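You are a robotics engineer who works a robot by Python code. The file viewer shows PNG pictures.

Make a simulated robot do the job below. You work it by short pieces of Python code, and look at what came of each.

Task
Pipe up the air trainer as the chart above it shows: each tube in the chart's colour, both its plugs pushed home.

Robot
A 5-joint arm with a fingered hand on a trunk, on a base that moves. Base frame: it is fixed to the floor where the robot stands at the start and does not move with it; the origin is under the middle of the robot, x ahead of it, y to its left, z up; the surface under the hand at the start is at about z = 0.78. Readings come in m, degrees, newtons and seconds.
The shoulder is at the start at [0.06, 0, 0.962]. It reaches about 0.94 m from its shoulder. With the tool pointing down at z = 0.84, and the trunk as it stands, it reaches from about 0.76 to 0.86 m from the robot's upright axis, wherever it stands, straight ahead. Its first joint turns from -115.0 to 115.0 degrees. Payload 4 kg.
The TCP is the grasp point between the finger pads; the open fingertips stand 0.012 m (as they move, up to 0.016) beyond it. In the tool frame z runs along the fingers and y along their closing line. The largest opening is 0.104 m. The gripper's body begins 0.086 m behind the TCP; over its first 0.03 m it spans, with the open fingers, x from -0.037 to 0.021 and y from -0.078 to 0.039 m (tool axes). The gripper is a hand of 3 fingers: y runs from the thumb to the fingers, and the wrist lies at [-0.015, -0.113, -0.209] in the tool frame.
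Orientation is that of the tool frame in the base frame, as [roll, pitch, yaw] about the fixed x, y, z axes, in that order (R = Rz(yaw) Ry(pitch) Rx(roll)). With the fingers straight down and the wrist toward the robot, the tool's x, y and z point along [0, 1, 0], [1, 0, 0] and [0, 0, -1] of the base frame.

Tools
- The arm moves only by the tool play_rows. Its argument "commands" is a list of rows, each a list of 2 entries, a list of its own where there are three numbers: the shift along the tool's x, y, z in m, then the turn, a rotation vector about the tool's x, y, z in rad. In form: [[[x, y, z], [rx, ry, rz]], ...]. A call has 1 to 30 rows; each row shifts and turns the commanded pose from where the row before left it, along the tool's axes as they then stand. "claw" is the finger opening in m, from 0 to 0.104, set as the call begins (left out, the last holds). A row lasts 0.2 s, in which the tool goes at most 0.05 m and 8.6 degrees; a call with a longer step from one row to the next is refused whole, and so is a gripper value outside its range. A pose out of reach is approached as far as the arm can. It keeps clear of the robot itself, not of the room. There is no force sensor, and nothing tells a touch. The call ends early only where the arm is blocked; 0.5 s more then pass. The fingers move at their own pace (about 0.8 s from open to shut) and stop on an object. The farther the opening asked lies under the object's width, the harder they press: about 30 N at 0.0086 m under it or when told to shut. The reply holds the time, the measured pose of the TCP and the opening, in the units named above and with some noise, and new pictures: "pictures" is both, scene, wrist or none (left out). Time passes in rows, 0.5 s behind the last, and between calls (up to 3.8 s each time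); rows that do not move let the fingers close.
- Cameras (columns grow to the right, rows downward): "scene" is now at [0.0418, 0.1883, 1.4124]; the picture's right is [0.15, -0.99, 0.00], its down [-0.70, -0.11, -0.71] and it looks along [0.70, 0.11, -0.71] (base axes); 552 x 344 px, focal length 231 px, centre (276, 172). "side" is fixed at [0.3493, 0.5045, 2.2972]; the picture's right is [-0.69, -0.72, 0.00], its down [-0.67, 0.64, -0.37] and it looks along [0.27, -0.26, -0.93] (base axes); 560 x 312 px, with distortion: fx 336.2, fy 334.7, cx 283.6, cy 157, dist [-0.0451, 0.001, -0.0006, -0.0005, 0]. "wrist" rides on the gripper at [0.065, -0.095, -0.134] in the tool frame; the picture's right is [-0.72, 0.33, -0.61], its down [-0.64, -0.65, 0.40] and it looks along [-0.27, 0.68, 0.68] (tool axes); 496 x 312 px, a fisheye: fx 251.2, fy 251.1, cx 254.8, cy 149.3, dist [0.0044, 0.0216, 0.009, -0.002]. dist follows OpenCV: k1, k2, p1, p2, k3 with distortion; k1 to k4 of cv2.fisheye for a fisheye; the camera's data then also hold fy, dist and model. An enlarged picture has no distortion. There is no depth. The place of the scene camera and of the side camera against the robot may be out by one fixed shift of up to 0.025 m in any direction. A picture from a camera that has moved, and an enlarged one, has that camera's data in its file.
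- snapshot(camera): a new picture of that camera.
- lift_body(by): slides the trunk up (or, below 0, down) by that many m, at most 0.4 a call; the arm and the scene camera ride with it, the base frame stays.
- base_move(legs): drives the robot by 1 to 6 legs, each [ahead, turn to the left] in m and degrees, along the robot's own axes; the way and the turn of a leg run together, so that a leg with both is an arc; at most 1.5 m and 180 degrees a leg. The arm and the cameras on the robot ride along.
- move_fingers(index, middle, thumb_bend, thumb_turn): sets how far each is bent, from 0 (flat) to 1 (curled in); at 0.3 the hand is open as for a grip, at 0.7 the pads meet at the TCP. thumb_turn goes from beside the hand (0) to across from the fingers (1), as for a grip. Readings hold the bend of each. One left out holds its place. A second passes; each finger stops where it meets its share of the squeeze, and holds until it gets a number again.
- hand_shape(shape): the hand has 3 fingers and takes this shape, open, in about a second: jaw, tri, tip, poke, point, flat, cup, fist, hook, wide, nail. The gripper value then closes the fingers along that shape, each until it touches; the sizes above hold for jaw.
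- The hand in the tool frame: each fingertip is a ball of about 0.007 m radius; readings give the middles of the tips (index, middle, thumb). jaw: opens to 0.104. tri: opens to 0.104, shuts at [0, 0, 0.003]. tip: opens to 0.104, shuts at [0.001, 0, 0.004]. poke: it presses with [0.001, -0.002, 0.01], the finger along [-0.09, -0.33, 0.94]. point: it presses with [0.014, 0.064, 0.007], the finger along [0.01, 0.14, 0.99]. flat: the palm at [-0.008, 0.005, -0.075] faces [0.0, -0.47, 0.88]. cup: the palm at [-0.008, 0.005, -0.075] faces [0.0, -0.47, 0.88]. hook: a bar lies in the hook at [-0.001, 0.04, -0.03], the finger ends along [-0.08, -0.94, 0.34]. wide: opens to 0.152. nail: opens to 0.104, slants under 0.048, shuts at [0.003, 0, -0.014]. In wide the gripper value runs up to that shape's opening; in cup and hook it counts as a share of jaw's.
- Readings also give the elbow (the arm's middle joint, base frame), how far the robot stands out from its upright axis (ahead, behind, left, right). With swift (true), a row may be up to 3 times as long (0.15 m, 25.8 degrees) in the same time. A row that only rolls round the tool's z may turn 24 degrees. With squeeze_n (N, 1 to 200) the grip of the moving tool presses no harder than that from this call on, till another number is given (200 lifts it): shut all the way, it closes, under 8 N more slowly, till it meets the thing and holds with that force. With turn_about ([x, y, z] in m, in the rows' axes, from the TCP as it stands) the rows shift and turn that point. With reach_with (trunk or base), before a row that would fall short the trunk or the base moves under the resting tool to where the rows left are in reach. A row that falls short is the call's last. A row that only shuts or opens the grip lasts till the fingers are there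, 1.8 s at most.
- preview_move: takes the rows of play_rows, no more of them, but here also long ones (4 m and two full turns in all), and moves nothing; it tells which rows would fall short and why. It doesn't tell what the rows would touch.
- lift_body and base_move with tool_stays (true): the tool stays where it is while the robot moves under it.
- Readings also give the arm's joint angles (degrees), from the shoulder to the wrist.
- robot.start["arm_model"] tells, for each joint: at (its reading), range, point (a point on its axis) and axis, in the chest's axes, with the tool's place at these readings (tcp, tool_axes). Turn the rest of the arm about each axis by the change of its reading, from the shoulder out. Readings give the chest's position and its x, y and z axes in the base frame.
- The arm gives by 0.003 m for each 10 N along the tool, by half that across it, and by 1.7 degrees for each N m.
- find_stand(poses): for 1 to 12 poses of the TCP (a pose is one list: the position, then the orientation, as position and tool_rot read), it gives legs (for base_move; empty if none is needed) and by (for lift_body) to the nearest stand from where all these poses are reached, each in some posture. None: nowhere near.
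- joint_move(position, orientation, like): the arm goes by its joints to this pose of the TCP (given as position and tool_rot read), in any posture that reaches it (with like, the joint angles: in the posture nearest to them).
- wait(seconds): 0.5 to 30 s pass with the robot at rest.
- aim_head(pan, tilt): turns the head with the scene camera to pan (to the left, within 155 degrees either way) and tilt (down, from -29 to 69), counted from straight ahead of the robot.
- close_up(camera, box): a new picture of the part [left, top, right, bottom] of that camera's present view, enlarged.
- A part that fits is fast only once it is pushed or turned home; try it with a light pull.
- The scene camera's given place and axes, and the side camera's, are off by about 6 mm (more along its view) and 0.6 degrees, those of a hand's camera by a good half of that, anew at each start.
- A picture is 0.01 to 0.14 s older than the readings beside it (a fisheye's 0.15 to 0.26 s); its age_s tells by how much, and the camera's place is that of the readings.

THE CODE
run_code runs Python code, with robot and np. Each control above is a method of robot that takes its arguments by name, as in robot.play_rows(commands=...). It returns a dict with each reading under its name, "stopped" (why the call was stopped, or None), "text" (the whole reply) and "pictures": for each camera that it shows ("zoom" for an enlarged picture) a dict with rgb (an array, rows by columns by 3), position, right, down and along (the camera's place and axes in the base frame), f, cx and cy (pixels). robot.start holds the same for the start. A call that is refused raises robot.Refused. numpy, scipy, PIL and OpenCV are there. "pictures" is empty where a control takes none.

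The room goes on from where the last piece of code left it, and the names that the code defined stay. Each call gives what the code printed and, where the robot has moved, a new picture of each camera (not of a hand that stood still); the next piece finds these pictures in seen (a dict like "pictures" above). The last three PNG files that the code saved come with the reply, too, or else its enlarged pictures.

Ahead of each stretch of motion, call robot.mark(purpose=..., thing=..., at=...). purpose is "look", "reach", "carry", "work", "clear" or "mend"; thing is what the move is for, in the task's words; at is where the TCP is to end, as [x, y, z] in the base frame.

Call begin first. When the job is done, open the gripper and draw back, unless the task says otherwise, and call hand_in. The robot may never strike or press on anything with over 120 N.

Request:
begin()

```text
The code runs in /workdir/runs/start0.
clock: 0.0
position: [0.4761, 0.0224, 1.258]
tool_rot: [180.0, -0.5, 90.4]
grip_width: 0.1035
shape: jaw
bend: [0.3, 0.3, 0.3, 0.97]
fingertips: [[0.0055, 0.0579, 0.0032], [-0.0113, 0.0589, 0.0038], [0.0006, -0.0592, 0.0023]]
joint angles: [-1.0, -8.5, 0.0, 77.1, 0.0, 74.5, 0.8]
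elbow: [0.0461, 0.0024, 1.3031]
trunk travel left (down, up): [-0.475, 0.515]
robot x, y, heading: [-0.0025, 0.0002, -0.1]
stands out: [0.552, 0.286, 0.326, 0.326]
chest position: [-0.0003, 0.0013, 0.9629]
chest axes: [[1.0, 0.0, 0.0], [0.0, 1.0, -0.0001], [0.0, 0.0001, 1.0]]
head pan, tilt: [8.6, 45.1]
at 0 s; pictures: scene, wrist, side
```

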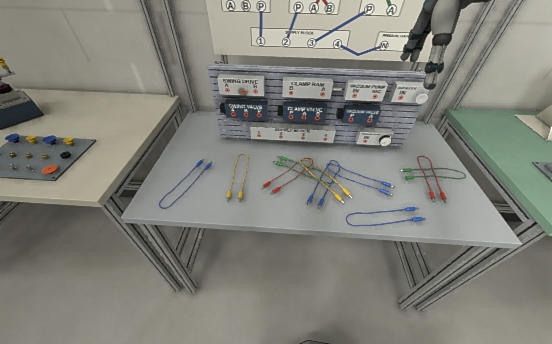

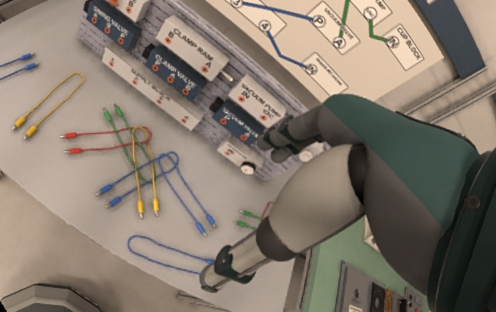

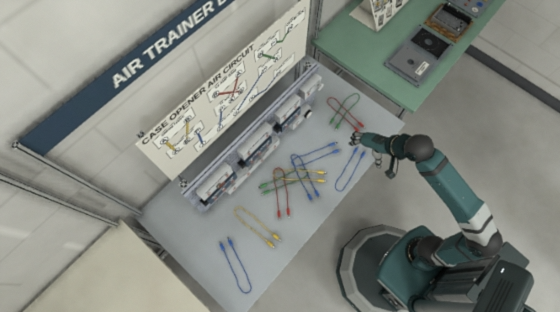

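```python
import json
from PIL import Image
print({k:v for k,v in robot.start.items() if k not in('pictures','text')})
for k,p in robot.start['pictures'].items():
    print(k,{a:b for a,b in p.items() if a!='rgb'})
r=robot.close_up(camera='scene',box=[200,50,440,160])
print(r['text'])
z=r['pictures']['zoom']; print(z['rgb'].shape,{a:b for a,b in z.items() if a!='rgb'})
Image.fromarray(z['rgb']).save('a.png')
r=robot.close_up(camera='side',box=[130,0,330,190])
Image.fromarray(r['pictures']['zoom']['rgb']).save('b.png')
r=robot.close_up(camera='scene',box=[150,130,480,240])
Image.fromarray(r['pictures']['zoom']['rgb']).save('c.png')
```

```text
{'stopped': None, 'clock': 0.0, 'position': [0.4761, 0.0224, 1.258], 'tool_rot': [180.0, -0.5, 90.4], 'grip_width': 0.1035, 'shape': 'jaw', 'bend': [0.3, 0.3, 0.3, 0.97], 'fingertips': [[0.0055, 0.0579, 0.0032], [-0.0113, 0.0589, 0.0038], [0.0006, -0.0592, 0.0023]], 'joint angles': [-1.0, -8.5, 0.0, 77.1, 0.0, 74.5, 0.8], 'elbow': [0.0461, 0.0024, 1.3031], 'trunk travel left (down, up)': [-0.475, 0.515], 'robot x, y, heading': [-0.0025, 0.0002, -0.1], 'stands out': [0.552, 0.286, 0.326, 0.326], 'chest position': [-0.0003, 0.0013, 0.9629], 'chest axes': [[1.0, 0.0, 0.0], [0.0, 1.0, -0.0001], [0.0, 0.0001, 1.0]], 'head pan, tilt': [8.6, 45.1], 'arm_model': {'at': [-0.99, -8.54, 0.0, 77.1, 0.0, 74.45, 0.81], 'range': [[-112.0, 112.0], [-18.0, 155.0], [0.0, 0.0], [2.0, 147.0], [0.0, 0.0], [-115.0, 115.0], [-172.0, 172.0]], 'point': [[0.06, -0.0001, -0.0999], [0.06, -0.0001, 0.0001], [0.0449, -0.0004, 0.1007], [0.0466, -0.0003, 0.3412], [0.1385, 0.0012, 0.4175], [0.3629, 0.0051, 0.5057], [0.405, 0.0059, 0.4498]], 'axis': [[0.0, 0.0001, -1.0], [-0.0173, 0.9998, 0.0001], [0.0, 0.0, 0.0], [-0.0173, 0.9998, 0.0001], [0.0, 0.0, 0.0], [-0.0173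, 0.9998, 0.0001], [0.6016, 0.0105, -0.7987]], 'slides': [False, False, False, False, False, False, False], 'tcp': [0.4762, 0.0227, 0.2966], 'tool_axes': [[-0.006, 0.9999, 0.0086], [1.0, 0.006, -0.0002], [-0.0002, 0.0086, -1.0]]}}
scene {'position': array([0.0418, 0.1883, 1.4124]), 'right': array([ 1.494e-01, -9.888e-01,  1.000e-04]), 'down': array([-0.7005, -0.1059, -0.7058]), 'along': array([ 0.6979,  0.1054, -0.7084]), 'f': 230.9, 'cx': 276.0, 'cy': 172.0, 'age_s': 0.044}
wrist {'position': array([0.3812, 0.0845, 1.3937]), 'right': array([ 0.331 , -0.7231,  0.6062]), 'down': array([-0.6483, -0.6411, -0.4108]), 'along': array([ 0.6857, -0.257 , -0.681 ]), 'f': 251.2, 'cx': 254.8, 'cy': 149.3, 'fy': 251.1, 'dist': array([ 0.0044,  0.0216,  0.009 , -0.002 ]), 'model': 'fisheye', 'age_s': 0.169}
side {'position': array([0.3493, 0.5045, 2.2972]), 'right': array([-0.694 , -0.7199,  0.    ]), 'down': array([-0.6675,  0.6435, -0.3747]), 'along': array([ 0.2697, -0.26  , -0.9272]), 'f': 336.2, 'cx': 283.6, 'cy': 157.0, 'fy': 334.7, 'dist': array([-0.0451,  0.001 , -0.0006, -0.0005,  0.    ]), 'model': 'radial', 'age_s': 0.051}
2.30 times; it has an f, cx and cy of its own
(344, 552, 3) {'position': array([0.0418, 0.1883, 1.4124]), 'right': array([ 1.494e-01, -9.888e-01,  1.000e-04]), 'down': array([-0.7005, -0.1059, -0.7058]), 'along': array([ 0.6979,  0.1054, -0.7084]), 'f': 531.0, 'cx': 174.8, 'cy': 326.1, 'age_s': 0.044}
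at 0 s; pictures: a.png, b.png, c.png
```

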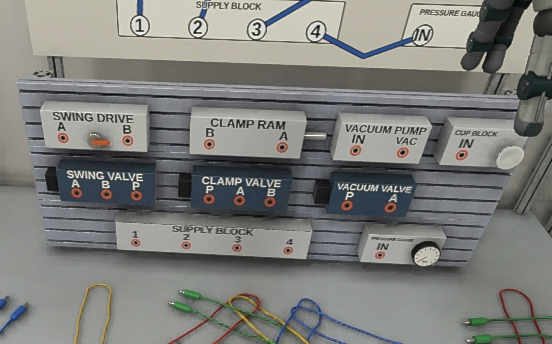

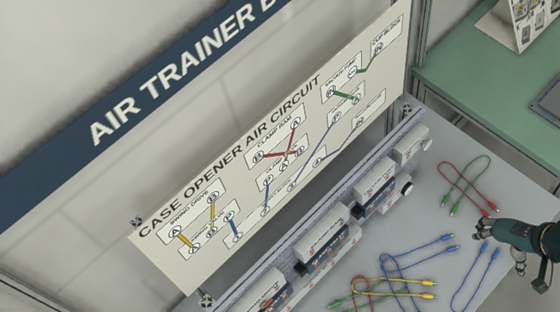

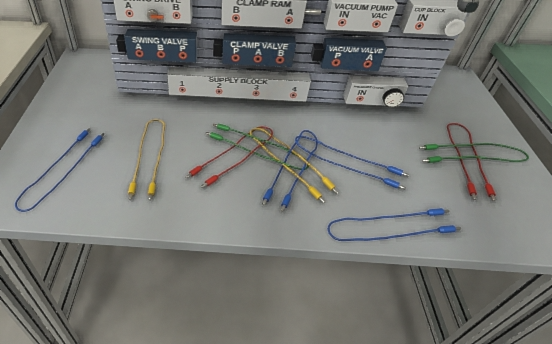

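```python
def zoom(cam,box,name=None):
    r=robot.close_up(camera=cam,box=[int(b) for b in box])
    z=r['pictures']['zoom']
    if name: Image.fromarray(z['rgb']).save(name)
    return z
def big(z,name,k=2):
    im=Image.fromarray(z['rgb']); im.resize((im.width*k,im.height*k),Image.LANCZOS).save(name)
big(zoom('side',[140,90,240,180]),'a.png')
big(zoom('side',[190,50,280,130]),'b.png')
big(zoom('side',[235,5,325,90]),'c.png')
```

```text
at 0 s; pictures: a.png, b.png, c.png
```

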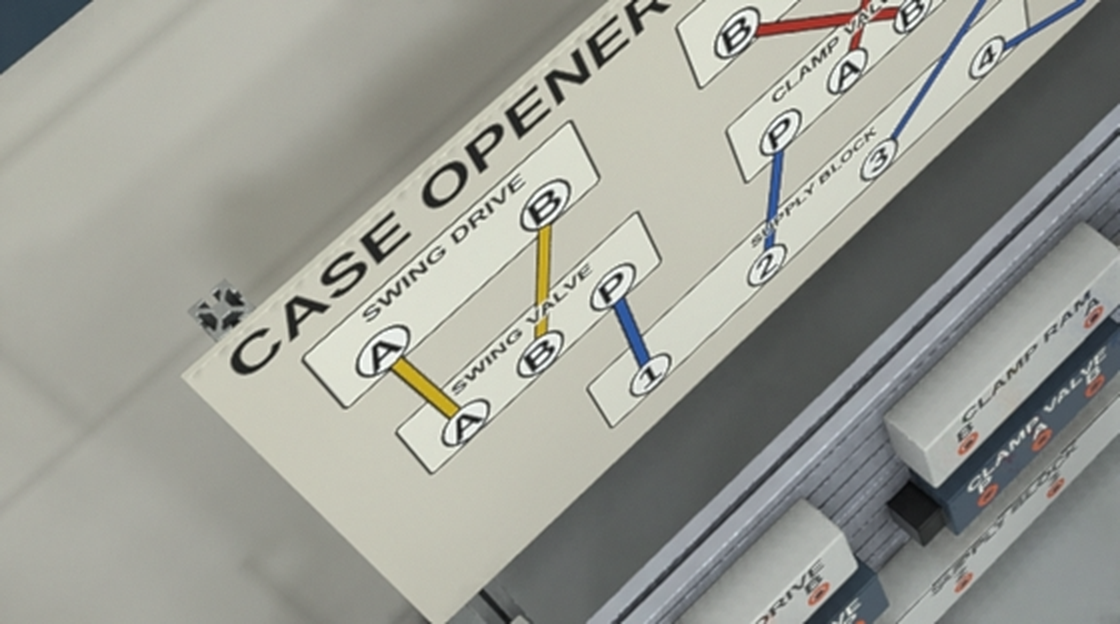

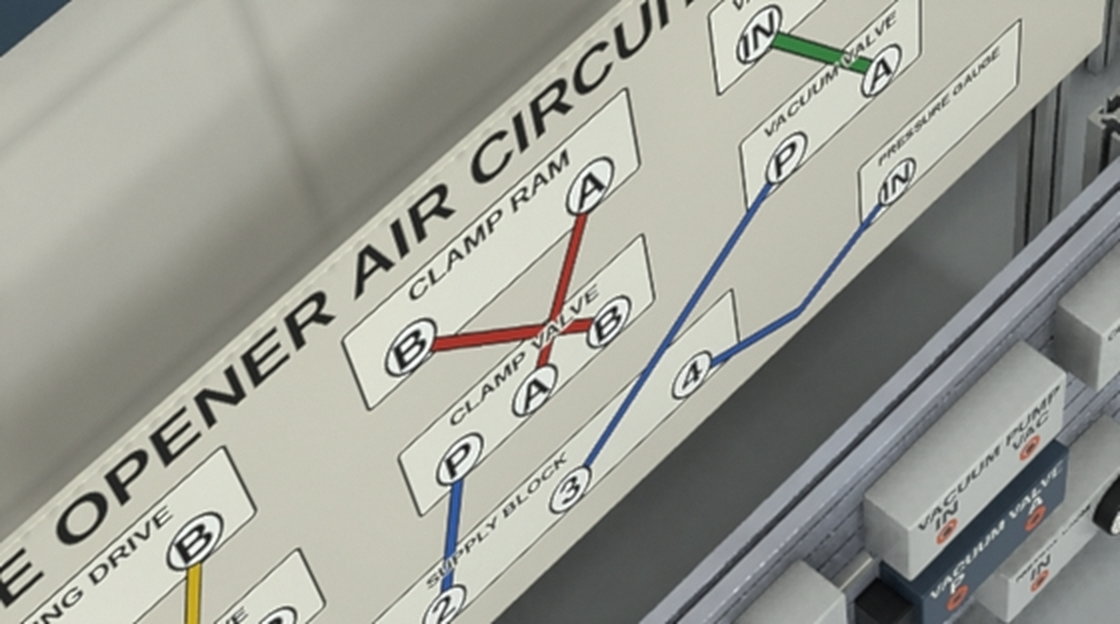

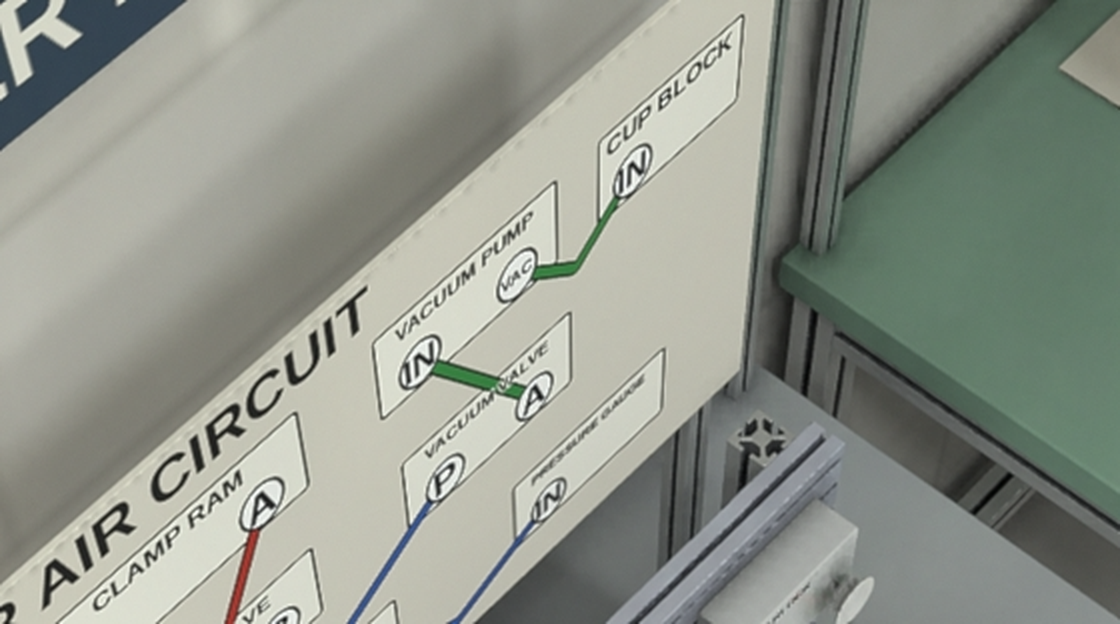

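```python
big(zoom('scene',[255,145,347,210]),'a.png')
big(zoom('scene',[330,145,422,230]),'b.png')
big(zoom('side',[250,135,355,225]),'c.png')
```

```text
at 0 s; pictures: a.png, b.png, c.png
```

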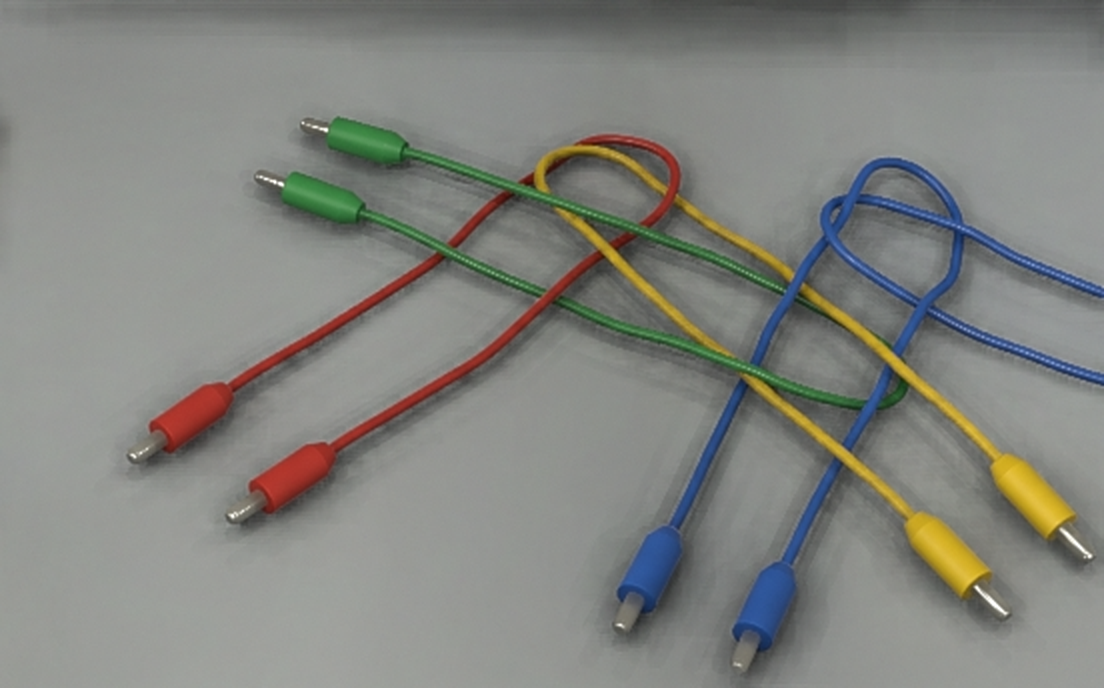

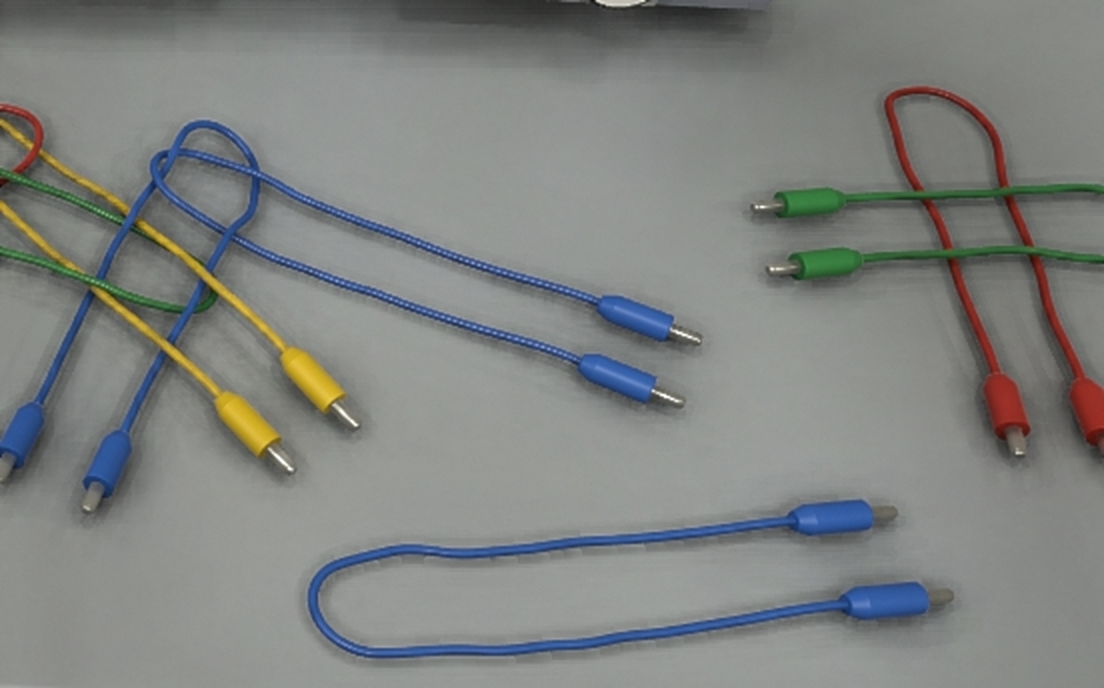

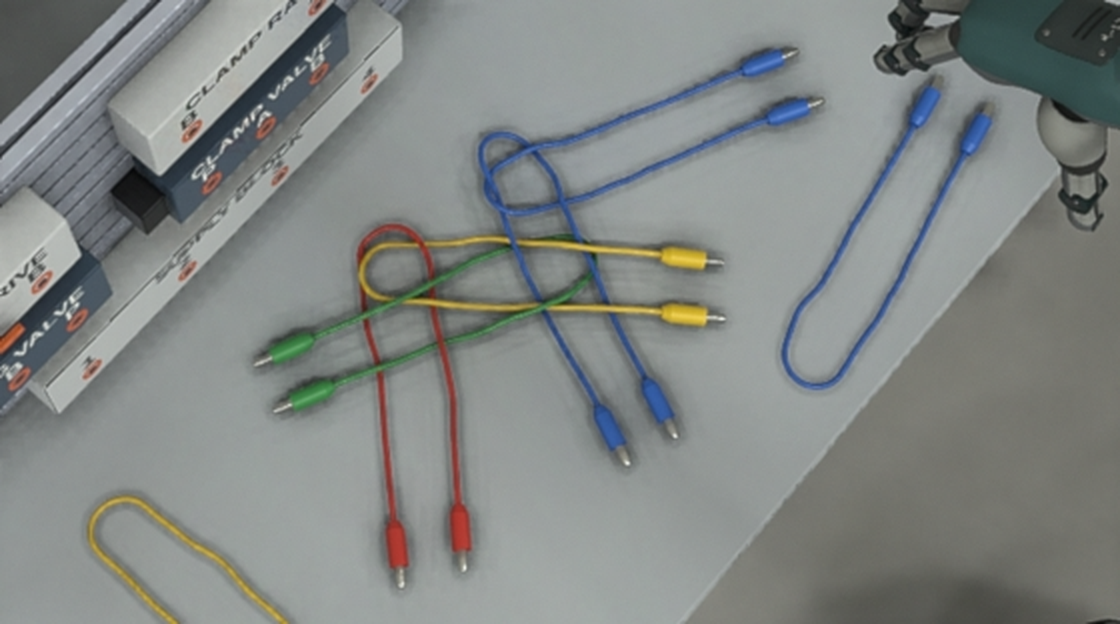

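```python
big(zoom('scene',[205,65,297,150]),'a.png')
big(zoom('scene',[270,70,362,150]),'b.png')
big(zoom('scene',[335,70,437,155]),'c.png')
```

```text
at 0 s; pictures: a.png, b.png, c.png
```

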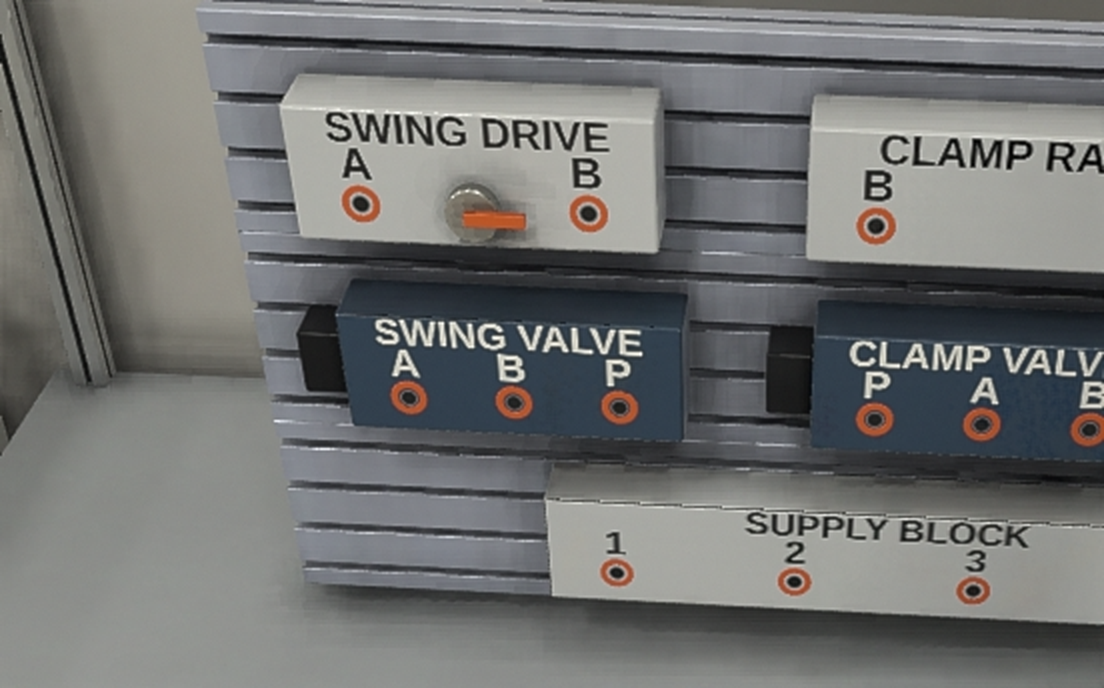

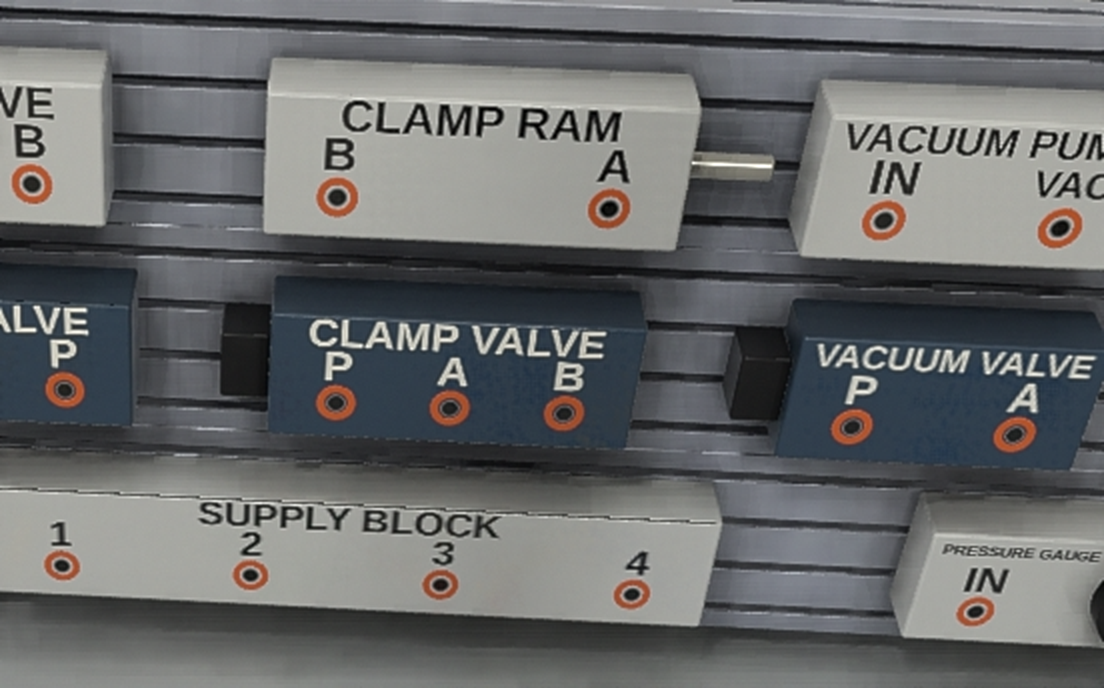

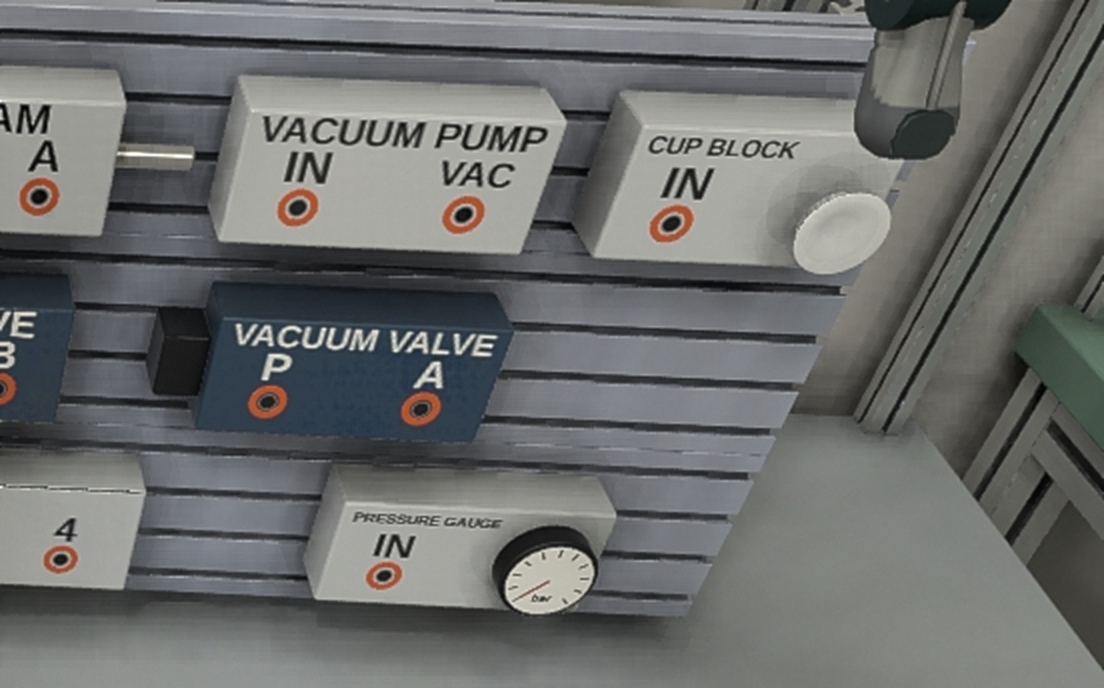

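```python
import cv2
from scipy import ndimage as ndi
from scipy.spatial.transform import Rotation as Rot
from scipy.optimize import least_squares
np.set_printoptions(precision=4,suppress=True,linewidth=160)
def ray(p,u,v):
    x=(u-p['cx'])/p['f']; y=(v-p['cy'])/p.get('fy',p['f'])
    if p.get('model')=='fisheye':
        q=cv2.fisheye.undistortPoints(np.array([[[x,y]]],float),np.eye(3),np.array(p['dist'],float))[0,0]; x,y=q
    elif p.get('model')=='radial':
        q=cv2.undistortPoints(np.array([[[x,y]]],float),np.eye(3),np.array(p['dist'],float))[0,0]; x,y=q
    d=x*np.array(p['right'])+y*np.array(p['down'])+np.array(p['along'])
    return np.array(p['position'],float),d/np.linalg.norm(d)
def proj(p,X):
    d=np.array(X,float)-p['position']; x=d@p['right']; y=d@p['down']; z=d@p['along']
    x/=z;y/=z
    if p.get('model')=='fisheye':
        r=np.hypot(x,y); t=np.arctan(r); k=p['dist']; td=t*(1+k[0]*t**2+k[1]*t**4+k[2]*t**6+k[3]*t**8); x*=td/r; y*=td/r
    elif p.get('model')=='radial':
        k=p['dist']; r2=x*x+y*y; s=1+k[0]*r2+k[1]*r2*r2; x,y=x*s+2*k[2]*x*y+k[3]*(r2+2*x*x), y*s+k[2]*(r2+2*y*y)+2*k[3]*x*y
    return np.array([p['cx']+p['f']*x,p['cy']+p.get('fy',p['f'])*y])
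def tri(rays):
    A=np.zeros((3,3));b=np.zeros(3)
    for o,d in rays:
        M=np.eye(3)-np.outer(d,d);A+=M;b+=M@o
    X=np.linalg.solve(A,b)
    return X,[np.linalg.norm(np.cross(X-o,d)) for o,d in rays]
def onz(p,u,v,z):
    o,d=ray(p,u,v); return o+d*(z-o[2])/d[2]
def rings(z,minA=25):
    a=z['rgb'].astype(float); R,G,B=a[...,0],a[...,1],a[...,2]
    m=(R-G>40)&(R-B>55)&(G>B-5)&(G<0.72*R)
    lab,n=ndi.label(ndi.binary_closing(m,iterations=1)); out=[]
    for i in range(1,n+1):
        mm=lab==i; f=ndi.binary_fill_holes(mm)
        if mm.sum()<minA or f.sum()<mm.sum()*1.08: continue
        yy,xx=np.nonzero(f); out.append((xx.mean()+.5,yy.mean()+.5,f.sum()))
    return out
Z={}
for nm,cam,box in [('s1','scene',[205,75,297,150]),('s2','scene',[270,75,362,150]),('s3','scene',[335,75,427,150]),('d1','side',[185,150,275,210]),('d2','side',[235,105,325,165]),('d3','side',[265,70,355,130]),('w1','wrist',[80,0,180,90]),('w2','wrist',[130,30,230,130]),('w3','wrist',[200,80,300,170])]:
    Z[nm]=zoom(cam,box)
    print(nm,[(round(a,1),round(b,1),c) for a,b,c in rings(Z[nm])])
def sheet(zs,name,cols=2):
    h=max(z['rgb'].shape[0] for z in zs); w=max(z['rgb'].shape[1] for z in zs)
    rows=(len(zs)+cols-1)//cols
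    S=np.zeros((h*rows,w*cols,3),np.uint8)
    for i,z in enumerate(zs):
        a=z['rgb']; S[(i//cols)*h:(i//cols)*h+a.shape[0],(i%cols)*w:(i%cols)*w+a.shape[1]]=a
    Image.fromarray(S).save(name)
sheet([Z[k] for k in('d1','d2','d3')],'a.png'); sheet([Z[k] for k in('w1','w2','w3')],'b.png')
```

```text
s1 [(np.float64(167.8), np.float64(69.6), np.int64(352)), (np.float64(296.8), np.float64(75.2), np.int64(352)), (np.float64(459.7), np.float64(82.2), np.int64(358)), (np.float64(195.0), np.float64(179.4), np.int64(298)), (np.float64(254.6), np.float64(182.2), np.int64(298)), (np.float64(314.3), np.float64(184.9), np.int64(300)), (np.float64(458.9), np.float64(191.9), np.int64(300)), (np.float64(519.5), np.float64(194.8), np.int64(301)), (np.float64(312.9), np.float64(278.6), np.int64(222)), (np.float64(413.4), np.float64(283.8), np.int64(232)), (np.float64(514.6), np.float64(288.9), np.int64(230))]
s2 [(np.float64(161.6), np.float64(82.2), np.int64(359)), (np.float64(306.6), np.float64(88.4), np.int64(374)), (np.float64(453.0), np.float64(94.7), np.int64(373)), (np.float64(16.1), np.float64(184.9), np.int64(300)), (np.float64(160.8), np.float64(191.9), np.int64(303)), (np.float64(221.4), np.float64(194.8), np.int64(303)), (np.float64(282.5), np.float64(197.6), np.int64(309)), (np.float64(435.9), np.float64(204.8), np.int64(311)), (np.float64(522.7), np.float64(208.9), np.int64(315)), (np.float64(14.7), np.float64(278.7), np.int64(225)), (np.float64(115.3), np.float64(283.8), np.int64(229)), (np.float64(216.6), np.float64(288.9), np.int64(230)), (np.float64(318.6), np.float64(294.1), np.int64(233)), (np.float64(501.9), np.float64(303.4), np.int64(236))]
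s3 [(np.float64(154.8), np.float64(94.7), np.int64(374)), (np.float64(248.9), np.float64(98.7), np.int64(384)), (np.float64(366.6), np.float64(103.9), np.int64(381)), (np.float64(137.8), np.float64(204.9), np.int64(313)), (np.float64(224.6), np.float64(208.9), np.int64(316)), (np.float64(20.5), np.float64(294.1), np.int64(236)), (np.float64(203.8), np.float64(303.4), np.int64(239))]
d1 [(np.float64(434.9), np.float64(17.6), np.int64(97)), (np.float64(394.1), np.float64(59.3), np.int64(95)), (np.float64(293.3), np.float64(162.1), np.int64(108)), (np.float64(249.7), np.float64(206.4), np.int64(110)), (np.float64(205.5), np.float64(251.7), np.int64(113))]
d2 []
d3 []
w1 [(np.float64(261.0), np.float64(132.0), np.int64(639)), (np.float64(102.8), np.float64(148.5), np.int64(528)), (np.float64(177.8), np.float64(207.6), np.int64(483)), (np.float64(248.2), np.float64(263.3), np.int64(447)), (np.float64(440.5), np.float64(284.7), np.int64(497)), (np.float64(220.1), np.float64(351.7), np.int64(310)), (np.float64(401.7), np.float64(384.5), np.int64(364)), (np.float64(459.6), np.float64(430.3), np.int64(332)), (np.float64(326.6), np.float64(430.8), np.int64(269))]
w2 [(np.float64(206.8), np.float64(82.1), np.int64(849)), (np.float64(155.9), np.float64(212.5), np.int64(607)), (np.float64(385.3), np.float64(233.9), np.int64(692)), (np.float64(232.0), np.float64(272.5), np.int64(558)), (np.float64(57.8), np.float64(273.0), np.int64(460)), (np.float64(304.1), np.float64(329.5), np.int64(518)), (np.float64(185.0), np.float64(367.7), np.int64(403)), (np.float64(301.8), np.float64(454.4), np.int64(356)), (np.float64(468.9), np.float64(459.8), np.int64(435))]
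w3 [(np.float64(207.8), np.float64(127.8), np.int64(804)), (np.float64(314.4), np.float64(218.4), np.int64(712)), (np.float64(121.2), np.float64(236.2), np.int64(596)), (np.float64(219.9), np.float64(314.1), np.int64(540)), (np.float64(142.8), np.float64(392.1), np.int64(398))]
at 0 s; pictures: a.png, b.png
```

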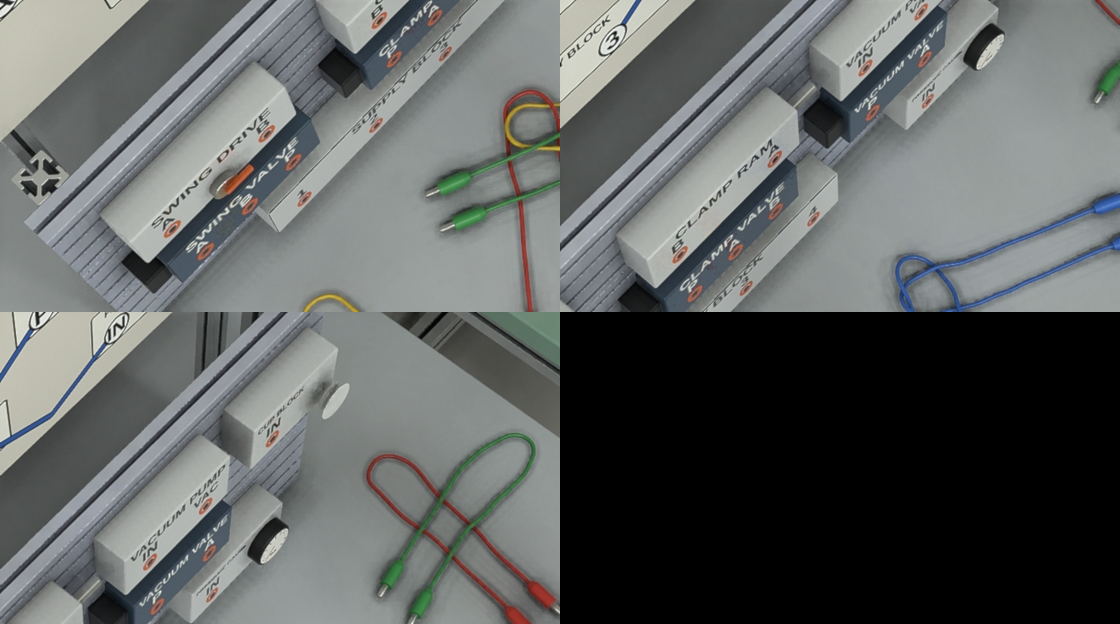

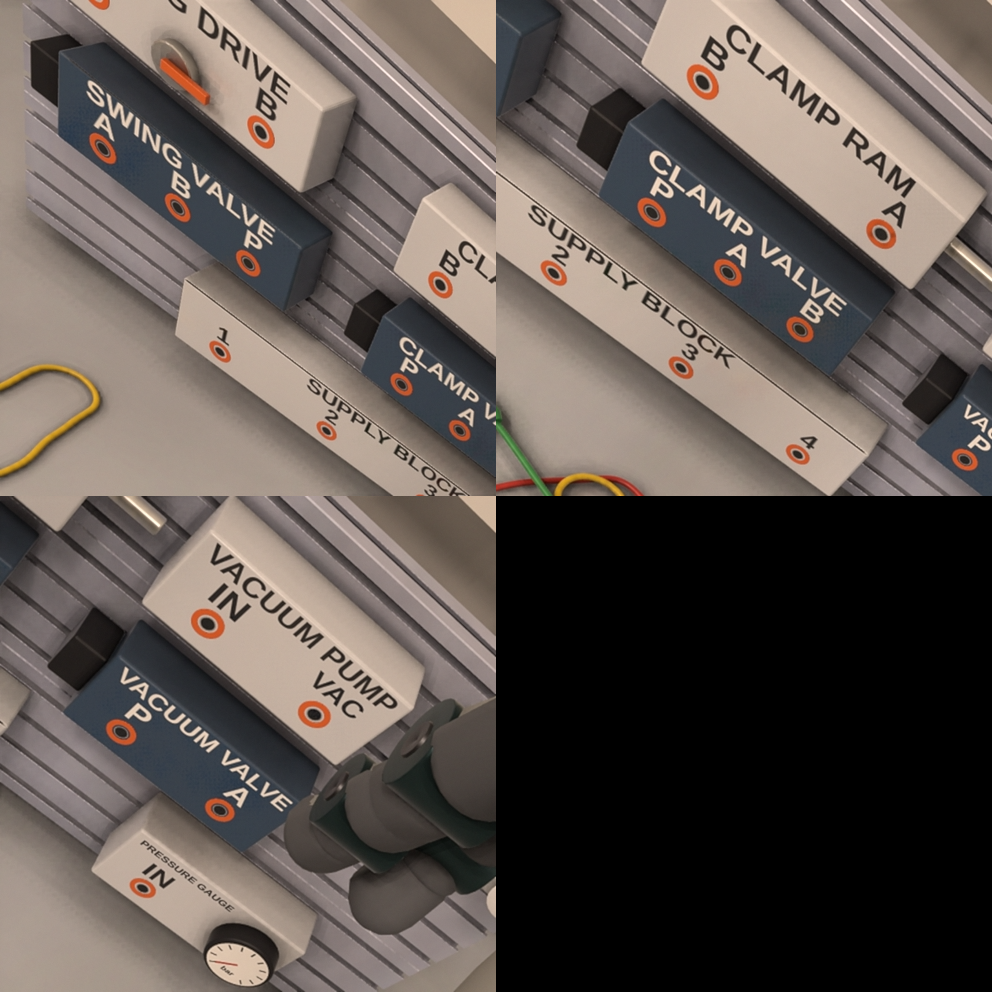

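```python
obs={ 'SDA':[('s1',167.8,69.6),('d1',172,229)],
'SDB':[('s1',296.8,75.2),('w1',261,132),('d1',266.5,132.5)],
'CRB':[('s2',161.6,82.2),('w1',440.5,284.7),('w2',206.8,82.1),('d2',119.5,257.5)],
'CRA':[('s2',306.6,88.4),('w2',385.3,233.9),('d2',214.5,159)],
'VPI':[('s3',154.8,94.7),('w3',207.8,127.8),('d2',306,65)],
'VPV':[('s3',248.9,98.7),('w3',314.4,218.4),('d3',206,196)],
'CUP':[('s3',366.6,103.9),('d3',272,128)],
'SVA':[('s1',195,179.4),('w1',102.8,148.5),('d1',205.5,251.7)],
'SVB':[('s1',254.6,182.2),('w1',177.8,207.6),('d1',249.7,206.4)],
'SVP':[('s1',314.3,184.9),('w1',248.2,263.3),('d1',293.3,162.1)],
'CVP':[('s2',160.8,191.9),('w2',155.9,212.5),('d1',394.1,59.3)],
'CVA':[('s2',221.4,194.8),('w2',232,272.5),('d1',434.9,17.6)],
'CVB':[('s2',282.5,197.6),('w2',304.1,329.5),('d2',215.5,210)],
'VVP':[('s3',137.8,204.9),('w3',121.2,236.2),('d2',312,114)],
'VVA':[('s3',224.6,208.9),('w3',219.9,314.1),('d2',363.5,61)],
'S1':[('s1',312.9,278.6),('w1',220.1,351.7),('d1',305,200)],
'S2':[('s1',413.4,283.8),('w2',57.8,273),('d1',376,126)],
'S3':[('s2',216.6,288.9),('w2',185,367.7),('d2',186,288)],
'S4':[('s2',318.6,294.1),('w2',301.8,454.4),('d2',253,218.5)],
'PG':[('s3',203.8,303.4),('w3',142.8,392.1),('d2',369,101)]}
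S0={}
for k,l in obs.items():
    X,e=tri([ray(Z[n],u,v) for n,u,v in l]); 
    sw=[ray(Z[n],u,v) for n,u,v in l if n[0]!='d']; sd=[ray(Z[n],u,v) for n,u,v in l if n[0]!='w']
    S0[k]=X
    print(k,X,np.array(e),tri(sw)[0] if len(sw)>1 else '',tri(sd)[0])
P=np.array(list(S0.values())); c=P.mean(0); print(c,np.linalg.svd(P-c)[2],np.linalg.svd(P-c)[1])
```

```text
SDA [0.8021 0.4735 1.034 ] [0.0063 0.0063]  [0.8021 0.4735 1.034 ]
SDB [0.8113 0.3732 1.0328] [0.0058 0.0014 0.007 ] [0.8202 0.3809 1.0253] [0.8125 0.3727 1.0317]
CRB [0.8204 0.2493 1.0326] [0.004  0.0016 0.0015 0.0056] [0.8283 0.2533 1.0261] [0.8225 0.2476 1.0296]
CRA [0.8323 0.138  1.0301] [0.004  0.0044 0.0071] [0.8372 0.1414 1.0252] [0.8348 0.1351 1.027 ]
VPI [0.8442 0.0264 1.0277] [0.0039 0.0067 0.009 ] [0.8493 0.0297 1.0225] [0.8467 0.0218 1.0245]
VPV [ 0.8484 -0.043   1.0273] [0.0033 0.0065 0.007 ] [ 0.86   -0.0429  1.0189] [ 0.8499 -0.0475  1.0243]
CUP [ 0.8594 -0.1369  1.0219] [0.0039 0.0039]  [ 0.8594 -0.1369  1.0219]
SVA [0.8031 0.464  0.938 ] [0.0073 0.0007 0.0071] [0.8168 0.4762 0.925 ] [0.8031 0.464  0.9374]
SVB [0.8076 0.4141 0.9375] [0.0069 0.0011 0.0072] [0.8204 0.4245 0.9251] [0.8081 0.4138 0.9361]
SVP [0.8118 0.364  0.9372] [0.0066 0.0016 0.0073] [0.8239 0.373  0.9254] [0.8129 0.3634 0.9352]
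CVP [0.8227 0.2439 0.9355] [0.0058 0.0032 0.0076] [0.8333 0.2498 0.925 ] [0.8248 0.2421 0.932 ]
CVA [0.8274 0.1936 0.9347] [0.0056 0.0039 0.0079] [0.838  0.1987 0.9243] [0.8298 0.1913 0.9308]
CVB [0.8329 0.1431 0.9334] [0.0053 0.0048 0.0084] [0.8424 0.1474 0.9237] [0.8355 0.1401 0.9292]
VVP [0.8441 0.0177 0.931 ] [0.0043 0.0059 0.0075] [0.8565 0.019  0.9199] [0.846  0.0137 0.9269]
VVA [ 0.8518 -0.0534  0.9287] [0.0037 0.0064 0.0071] [ 0.8659 -0.054   0.9167] [ 0.8532 -0.0578  0.9251]
S1 [0.8112 0.3695 0.8413] [0.0076 0.0023 0.0079] [0.8266 0.3802 0.8242] [0.812  0.3689 0.8386]
S2 [0.82   0.2796 0.8394] [0.007  0.0032 0.0082] [0.8342 0.2875 0.8235] [0.8216 0.2781 0.8355]
S3 [0.8289 0.189  0.8374] [0.0065 0.0043 0.0088] [0.842  0.1947 0.8226] [0.8313 0.1864 0.8327]
S4 [0.8383 0.0982 0.8348] [0.0059 0.0054 0.009 ] [0.8513 0.1018 0.8203] [0.8407 0.0946 0.8298]
PG [ 0.8532 -0.0643  0.8314] [0.0052 0.0074 0.0097] [ 0.8704 -0.0649  0.814 ] [ 0.8547 -0.0694  0.8269]
[0.8286 0.187  0.9433] [[-0.0936  0.9956 -0.0059]
 [ 0.006  -0.0054 -1.    ]
 [ 0.9956  0.0936  0.0055]] [0.8227 0.3309 0.0033]
at 0 s; pictures: none, as the robot has not moved
```

```python
big(zoom('scene',[385,0,495,95]),'a.png')
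big(zoom('wrist',[180,90,400,312]),'b.png')
big(zoom('side',[335,115,445,190]),'c.png')
print([m for m in dir(robot) if not m.startswith('_')])
```

```text
['Refused', 'start']
at 0 s; pictures: a.png, b.png, c.png
```

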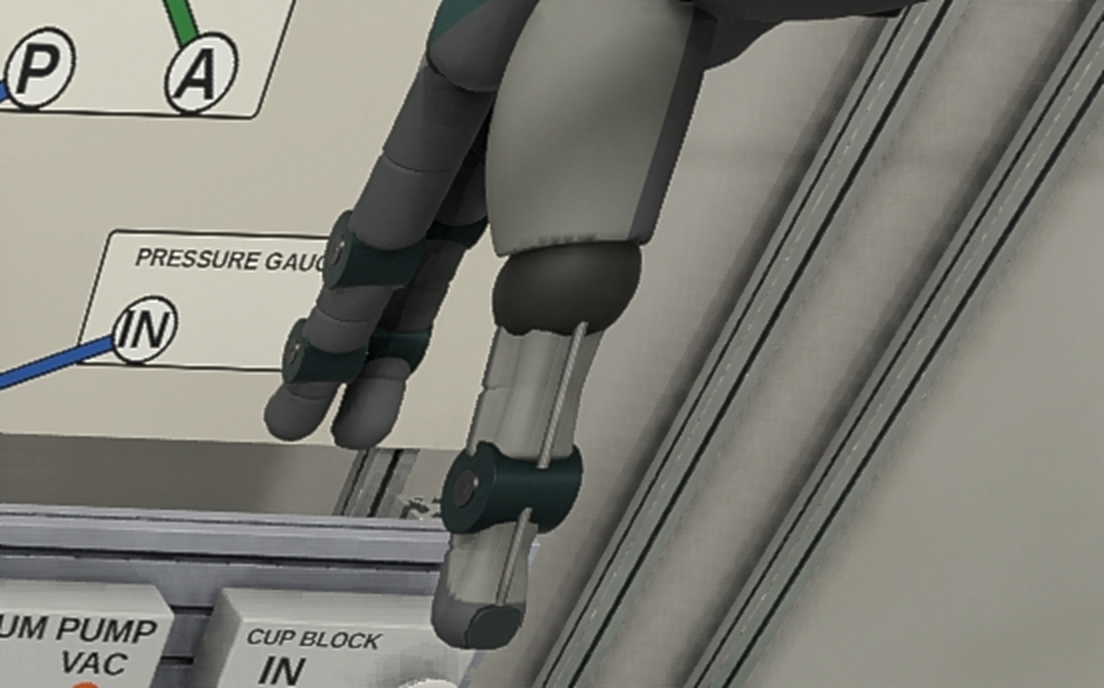

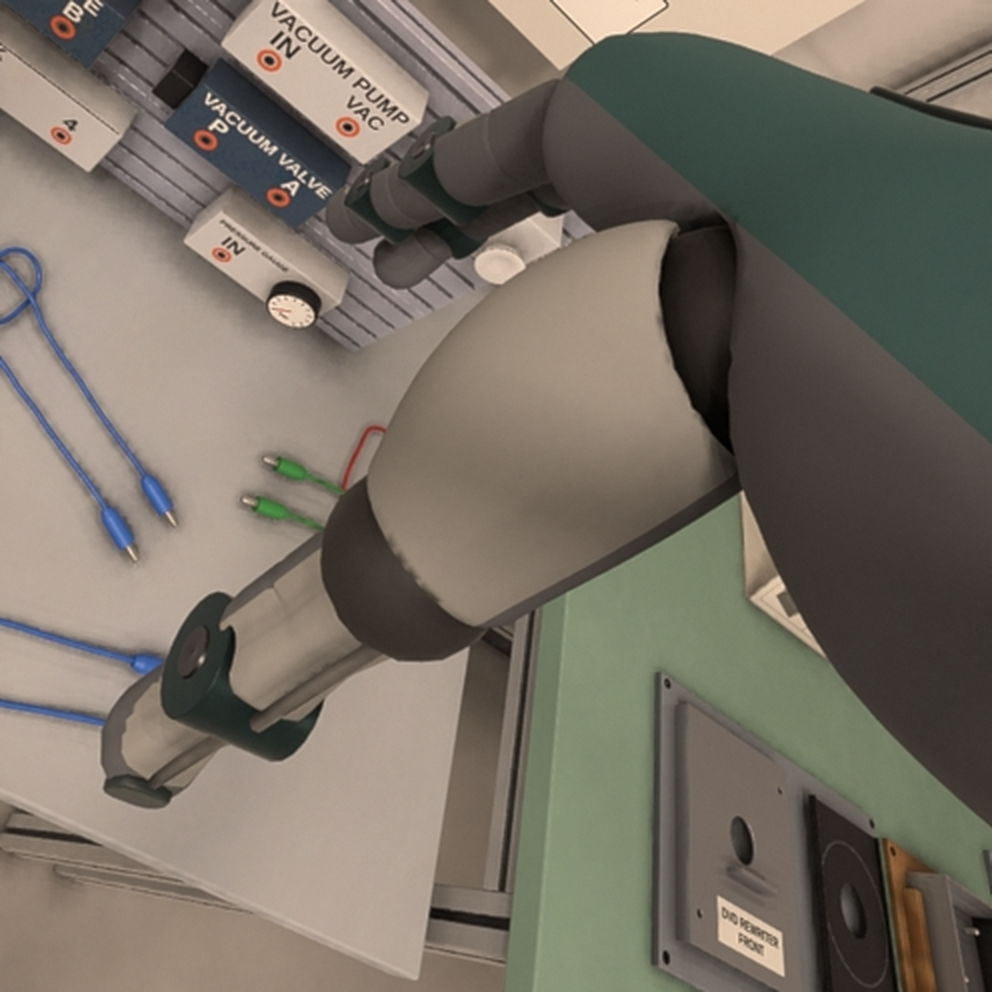

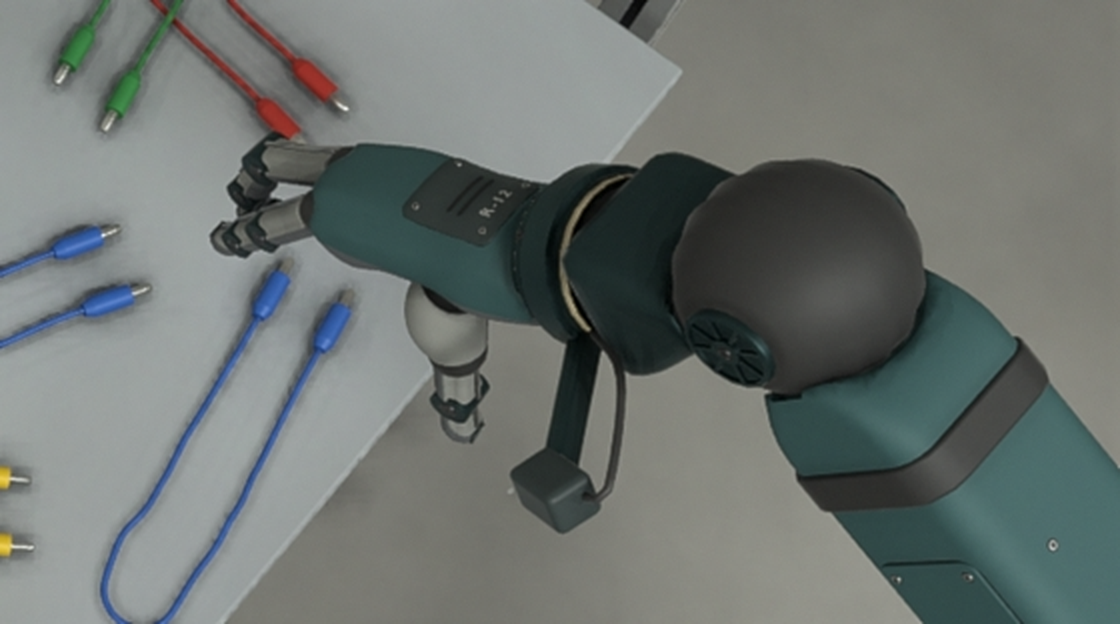

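```python
CUR={k:robot.snapshot(camera=k)['pictures'][k] for k in('scene','side','wrist')}
def zat(cam,X,half,p=None):
    p=p or CUR[cam]; u,v=proj(p,X); H,W=p['rgb'].shape[:2]
    hw=half; hh=half if cam=='wrist' else half*H/W
    u=min(max(u,hw),W-hw); v=min(max(v,hh),H-hh)
    return zoom(cam,[round(u-hw),round(v-hh),round(u+hw),round(v+hh)])
sc=CUR['scene']
px={'B1':(204,164),'Y1':(235,196),'R1':(272,187),'G1':(282,161),'B2':(316,200),'Y2':(343,193),'B3':(385,188),'B4':(414,214),'G2':(408,174),'R2':(438,196)}
C0={k:onz(sc,*v,0.787) for k,v in px.items()}
for k,v in C0.items(): print(k,v)
zs=[zat('scene',C0['B3'],30),zat('side',C0['B3'],30),zat('wrist',C0['B3'],35),zat('scene',C0['B4'],30)]
for z in zs: print(z['rgb'].shape,z['f'])
sheet(zs,'a.png')
```

```text
B1 [0.6595 0.57   0.787 ]
Y1 [0.5206 0.4043 0.787 ]
R1 [0.5806 0.2842 0.787 ]
G1 [0.7232 0.2668 0.787 ]
B2 [0.545  0.1263 0.787 ]
Y2 [0.5903 0.0336 0.787 ]
B3 [ 0.6363 -0.1162  0.787 ]
B4 [ 0.5349 -0.189   0.787 ]
G2 [ 0.7222 -0.2151  0.787 ]
R2 [ 0.6258 -0.2912  0.787 ]
(344, 552, 3) 2089.9
(312, 560, 3) 3060.9
(496, 496, 3) 1497.6
(344, 552, 3) 2089.9
at 0 s; pictures: a.png
```

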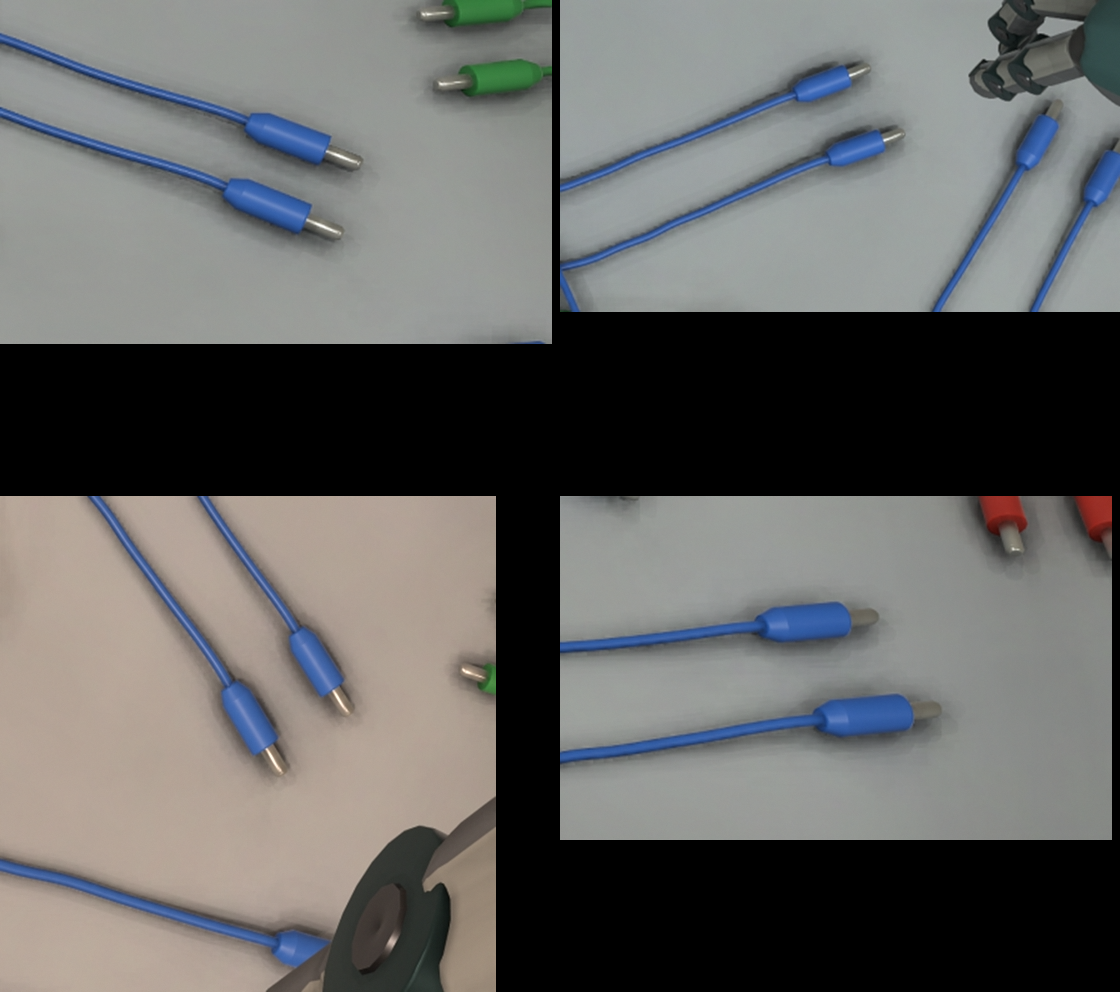

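```python
for i in range(3):
    r=robot.snapshot(camera='wrist'); p=r['pictures']['wrist']; print({k:v for k,v in r.items() if k not in('pictures',)},p['position'],p['along'])
for i in range(2):
    r=robot.snapshot(camera='scene'); p=r['pictures']['scene']; print(p['position'],p['along'])
print({a:b for a,b in zs[2].items() if a!='rgb'})
print({a:b for a,b in zs[1].items() if a!='rgb'})
r=robot.preview_move(commands=[[[0,0,0.1],[0,0,0]],[[0.1,0,0],[0,0,0]],[[0,0,0],[0,0.3,0]]]); print(r)
r=robot.find_stand(poses=[[0.8,0.2,0.85,180,0,90]]); print(r)
```

```text
{'stopped': None, 'text': 'taken', 'taken': ''} [0.3812 0.0845 1.3937] [ 0.6857 -0.257  -0.681 ]
{'stopped': None, 'text': 'taken', 'taken': ''} [0.3812 0.0845 1.3937] [ 0.6857 -0.257  -0.681 ]
{'stopped': None, 'text': 'taken', 'taken': ''} [0.3812 0.0845 1.3937] [ 0.6857 -0.257  -0.681 ]
[0.0418 0.1883 1.4124] [ 0.6979  0.1054 -0.7084]
[0.0418 0.1883 1.4124] [ 0.6979  0.1054 -0.7084]
{'position': array([0.3812, 0.0845, 1.3937]), 'right': array([ 0.331 , -0.7231,  0.6062]), 'down': array([-0.6483, -0.6411, -0.4108]), 'along': array([ 0.6857, -0.257 , -0.681 ]), 'f': 1497.6, 'cx': 588.4, 'cy': -270.3, 'age_s': 0.169}
{'position': array([0.3493, 0.5045, 2.2972]), 'right': array([-0.694 , -0.7199,  0.    ]), 'down': array([-0.6675,  0.6435, -0.3747]), 'along': array([ 0.2697, -0.26  , -0.9272]), 'f': 3060.9, 'cx': -180.1, 'cy': 201.6, 'age_s': 0.051}
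{'stopped': None, 'text': "would fall short: row 2, 3 (row 2: the arm can't take that pose from this posture; short by 0.088 m and 1.0 degrees; no clear posture reaches the last pose from here; with reach_with the robot looks for a place from which the rows are in reach)\nfingertips at the last pose, as now bent (base frame): [[0.534, 0.131, 1.158], [0.535, 0.115, 1.152], [0.417, 0.124, 1.157]]", 'would fall short': "row 2, 3 (row 2: the arm can't take that pose from this posture; short by 0.088 m and 1.0 degrees; no clear posture reaches the last pose from here; with reach_with the robot looks for a place from which the rows are in reach)", 'fingertips at the last pose, as now bent (base frame)': [[0.534, 0.131, 1.158], [0.535, 0.115, 1.152], [0.417, 0.124, 1.157]], 'pictures': {}}
{'stopped': None, 'text': 'legs: [[0.0, 45.0], [0.2121, 0.0], [0.0, -15.0]]\nby: 0.0', 'legs': [[0.0, 45.0], [0.2121, 0.0], [0.0, -15.0]], 'by': 0.0, 'pictures': {}}
at 0 s; pictures: scene, wrist, side
```

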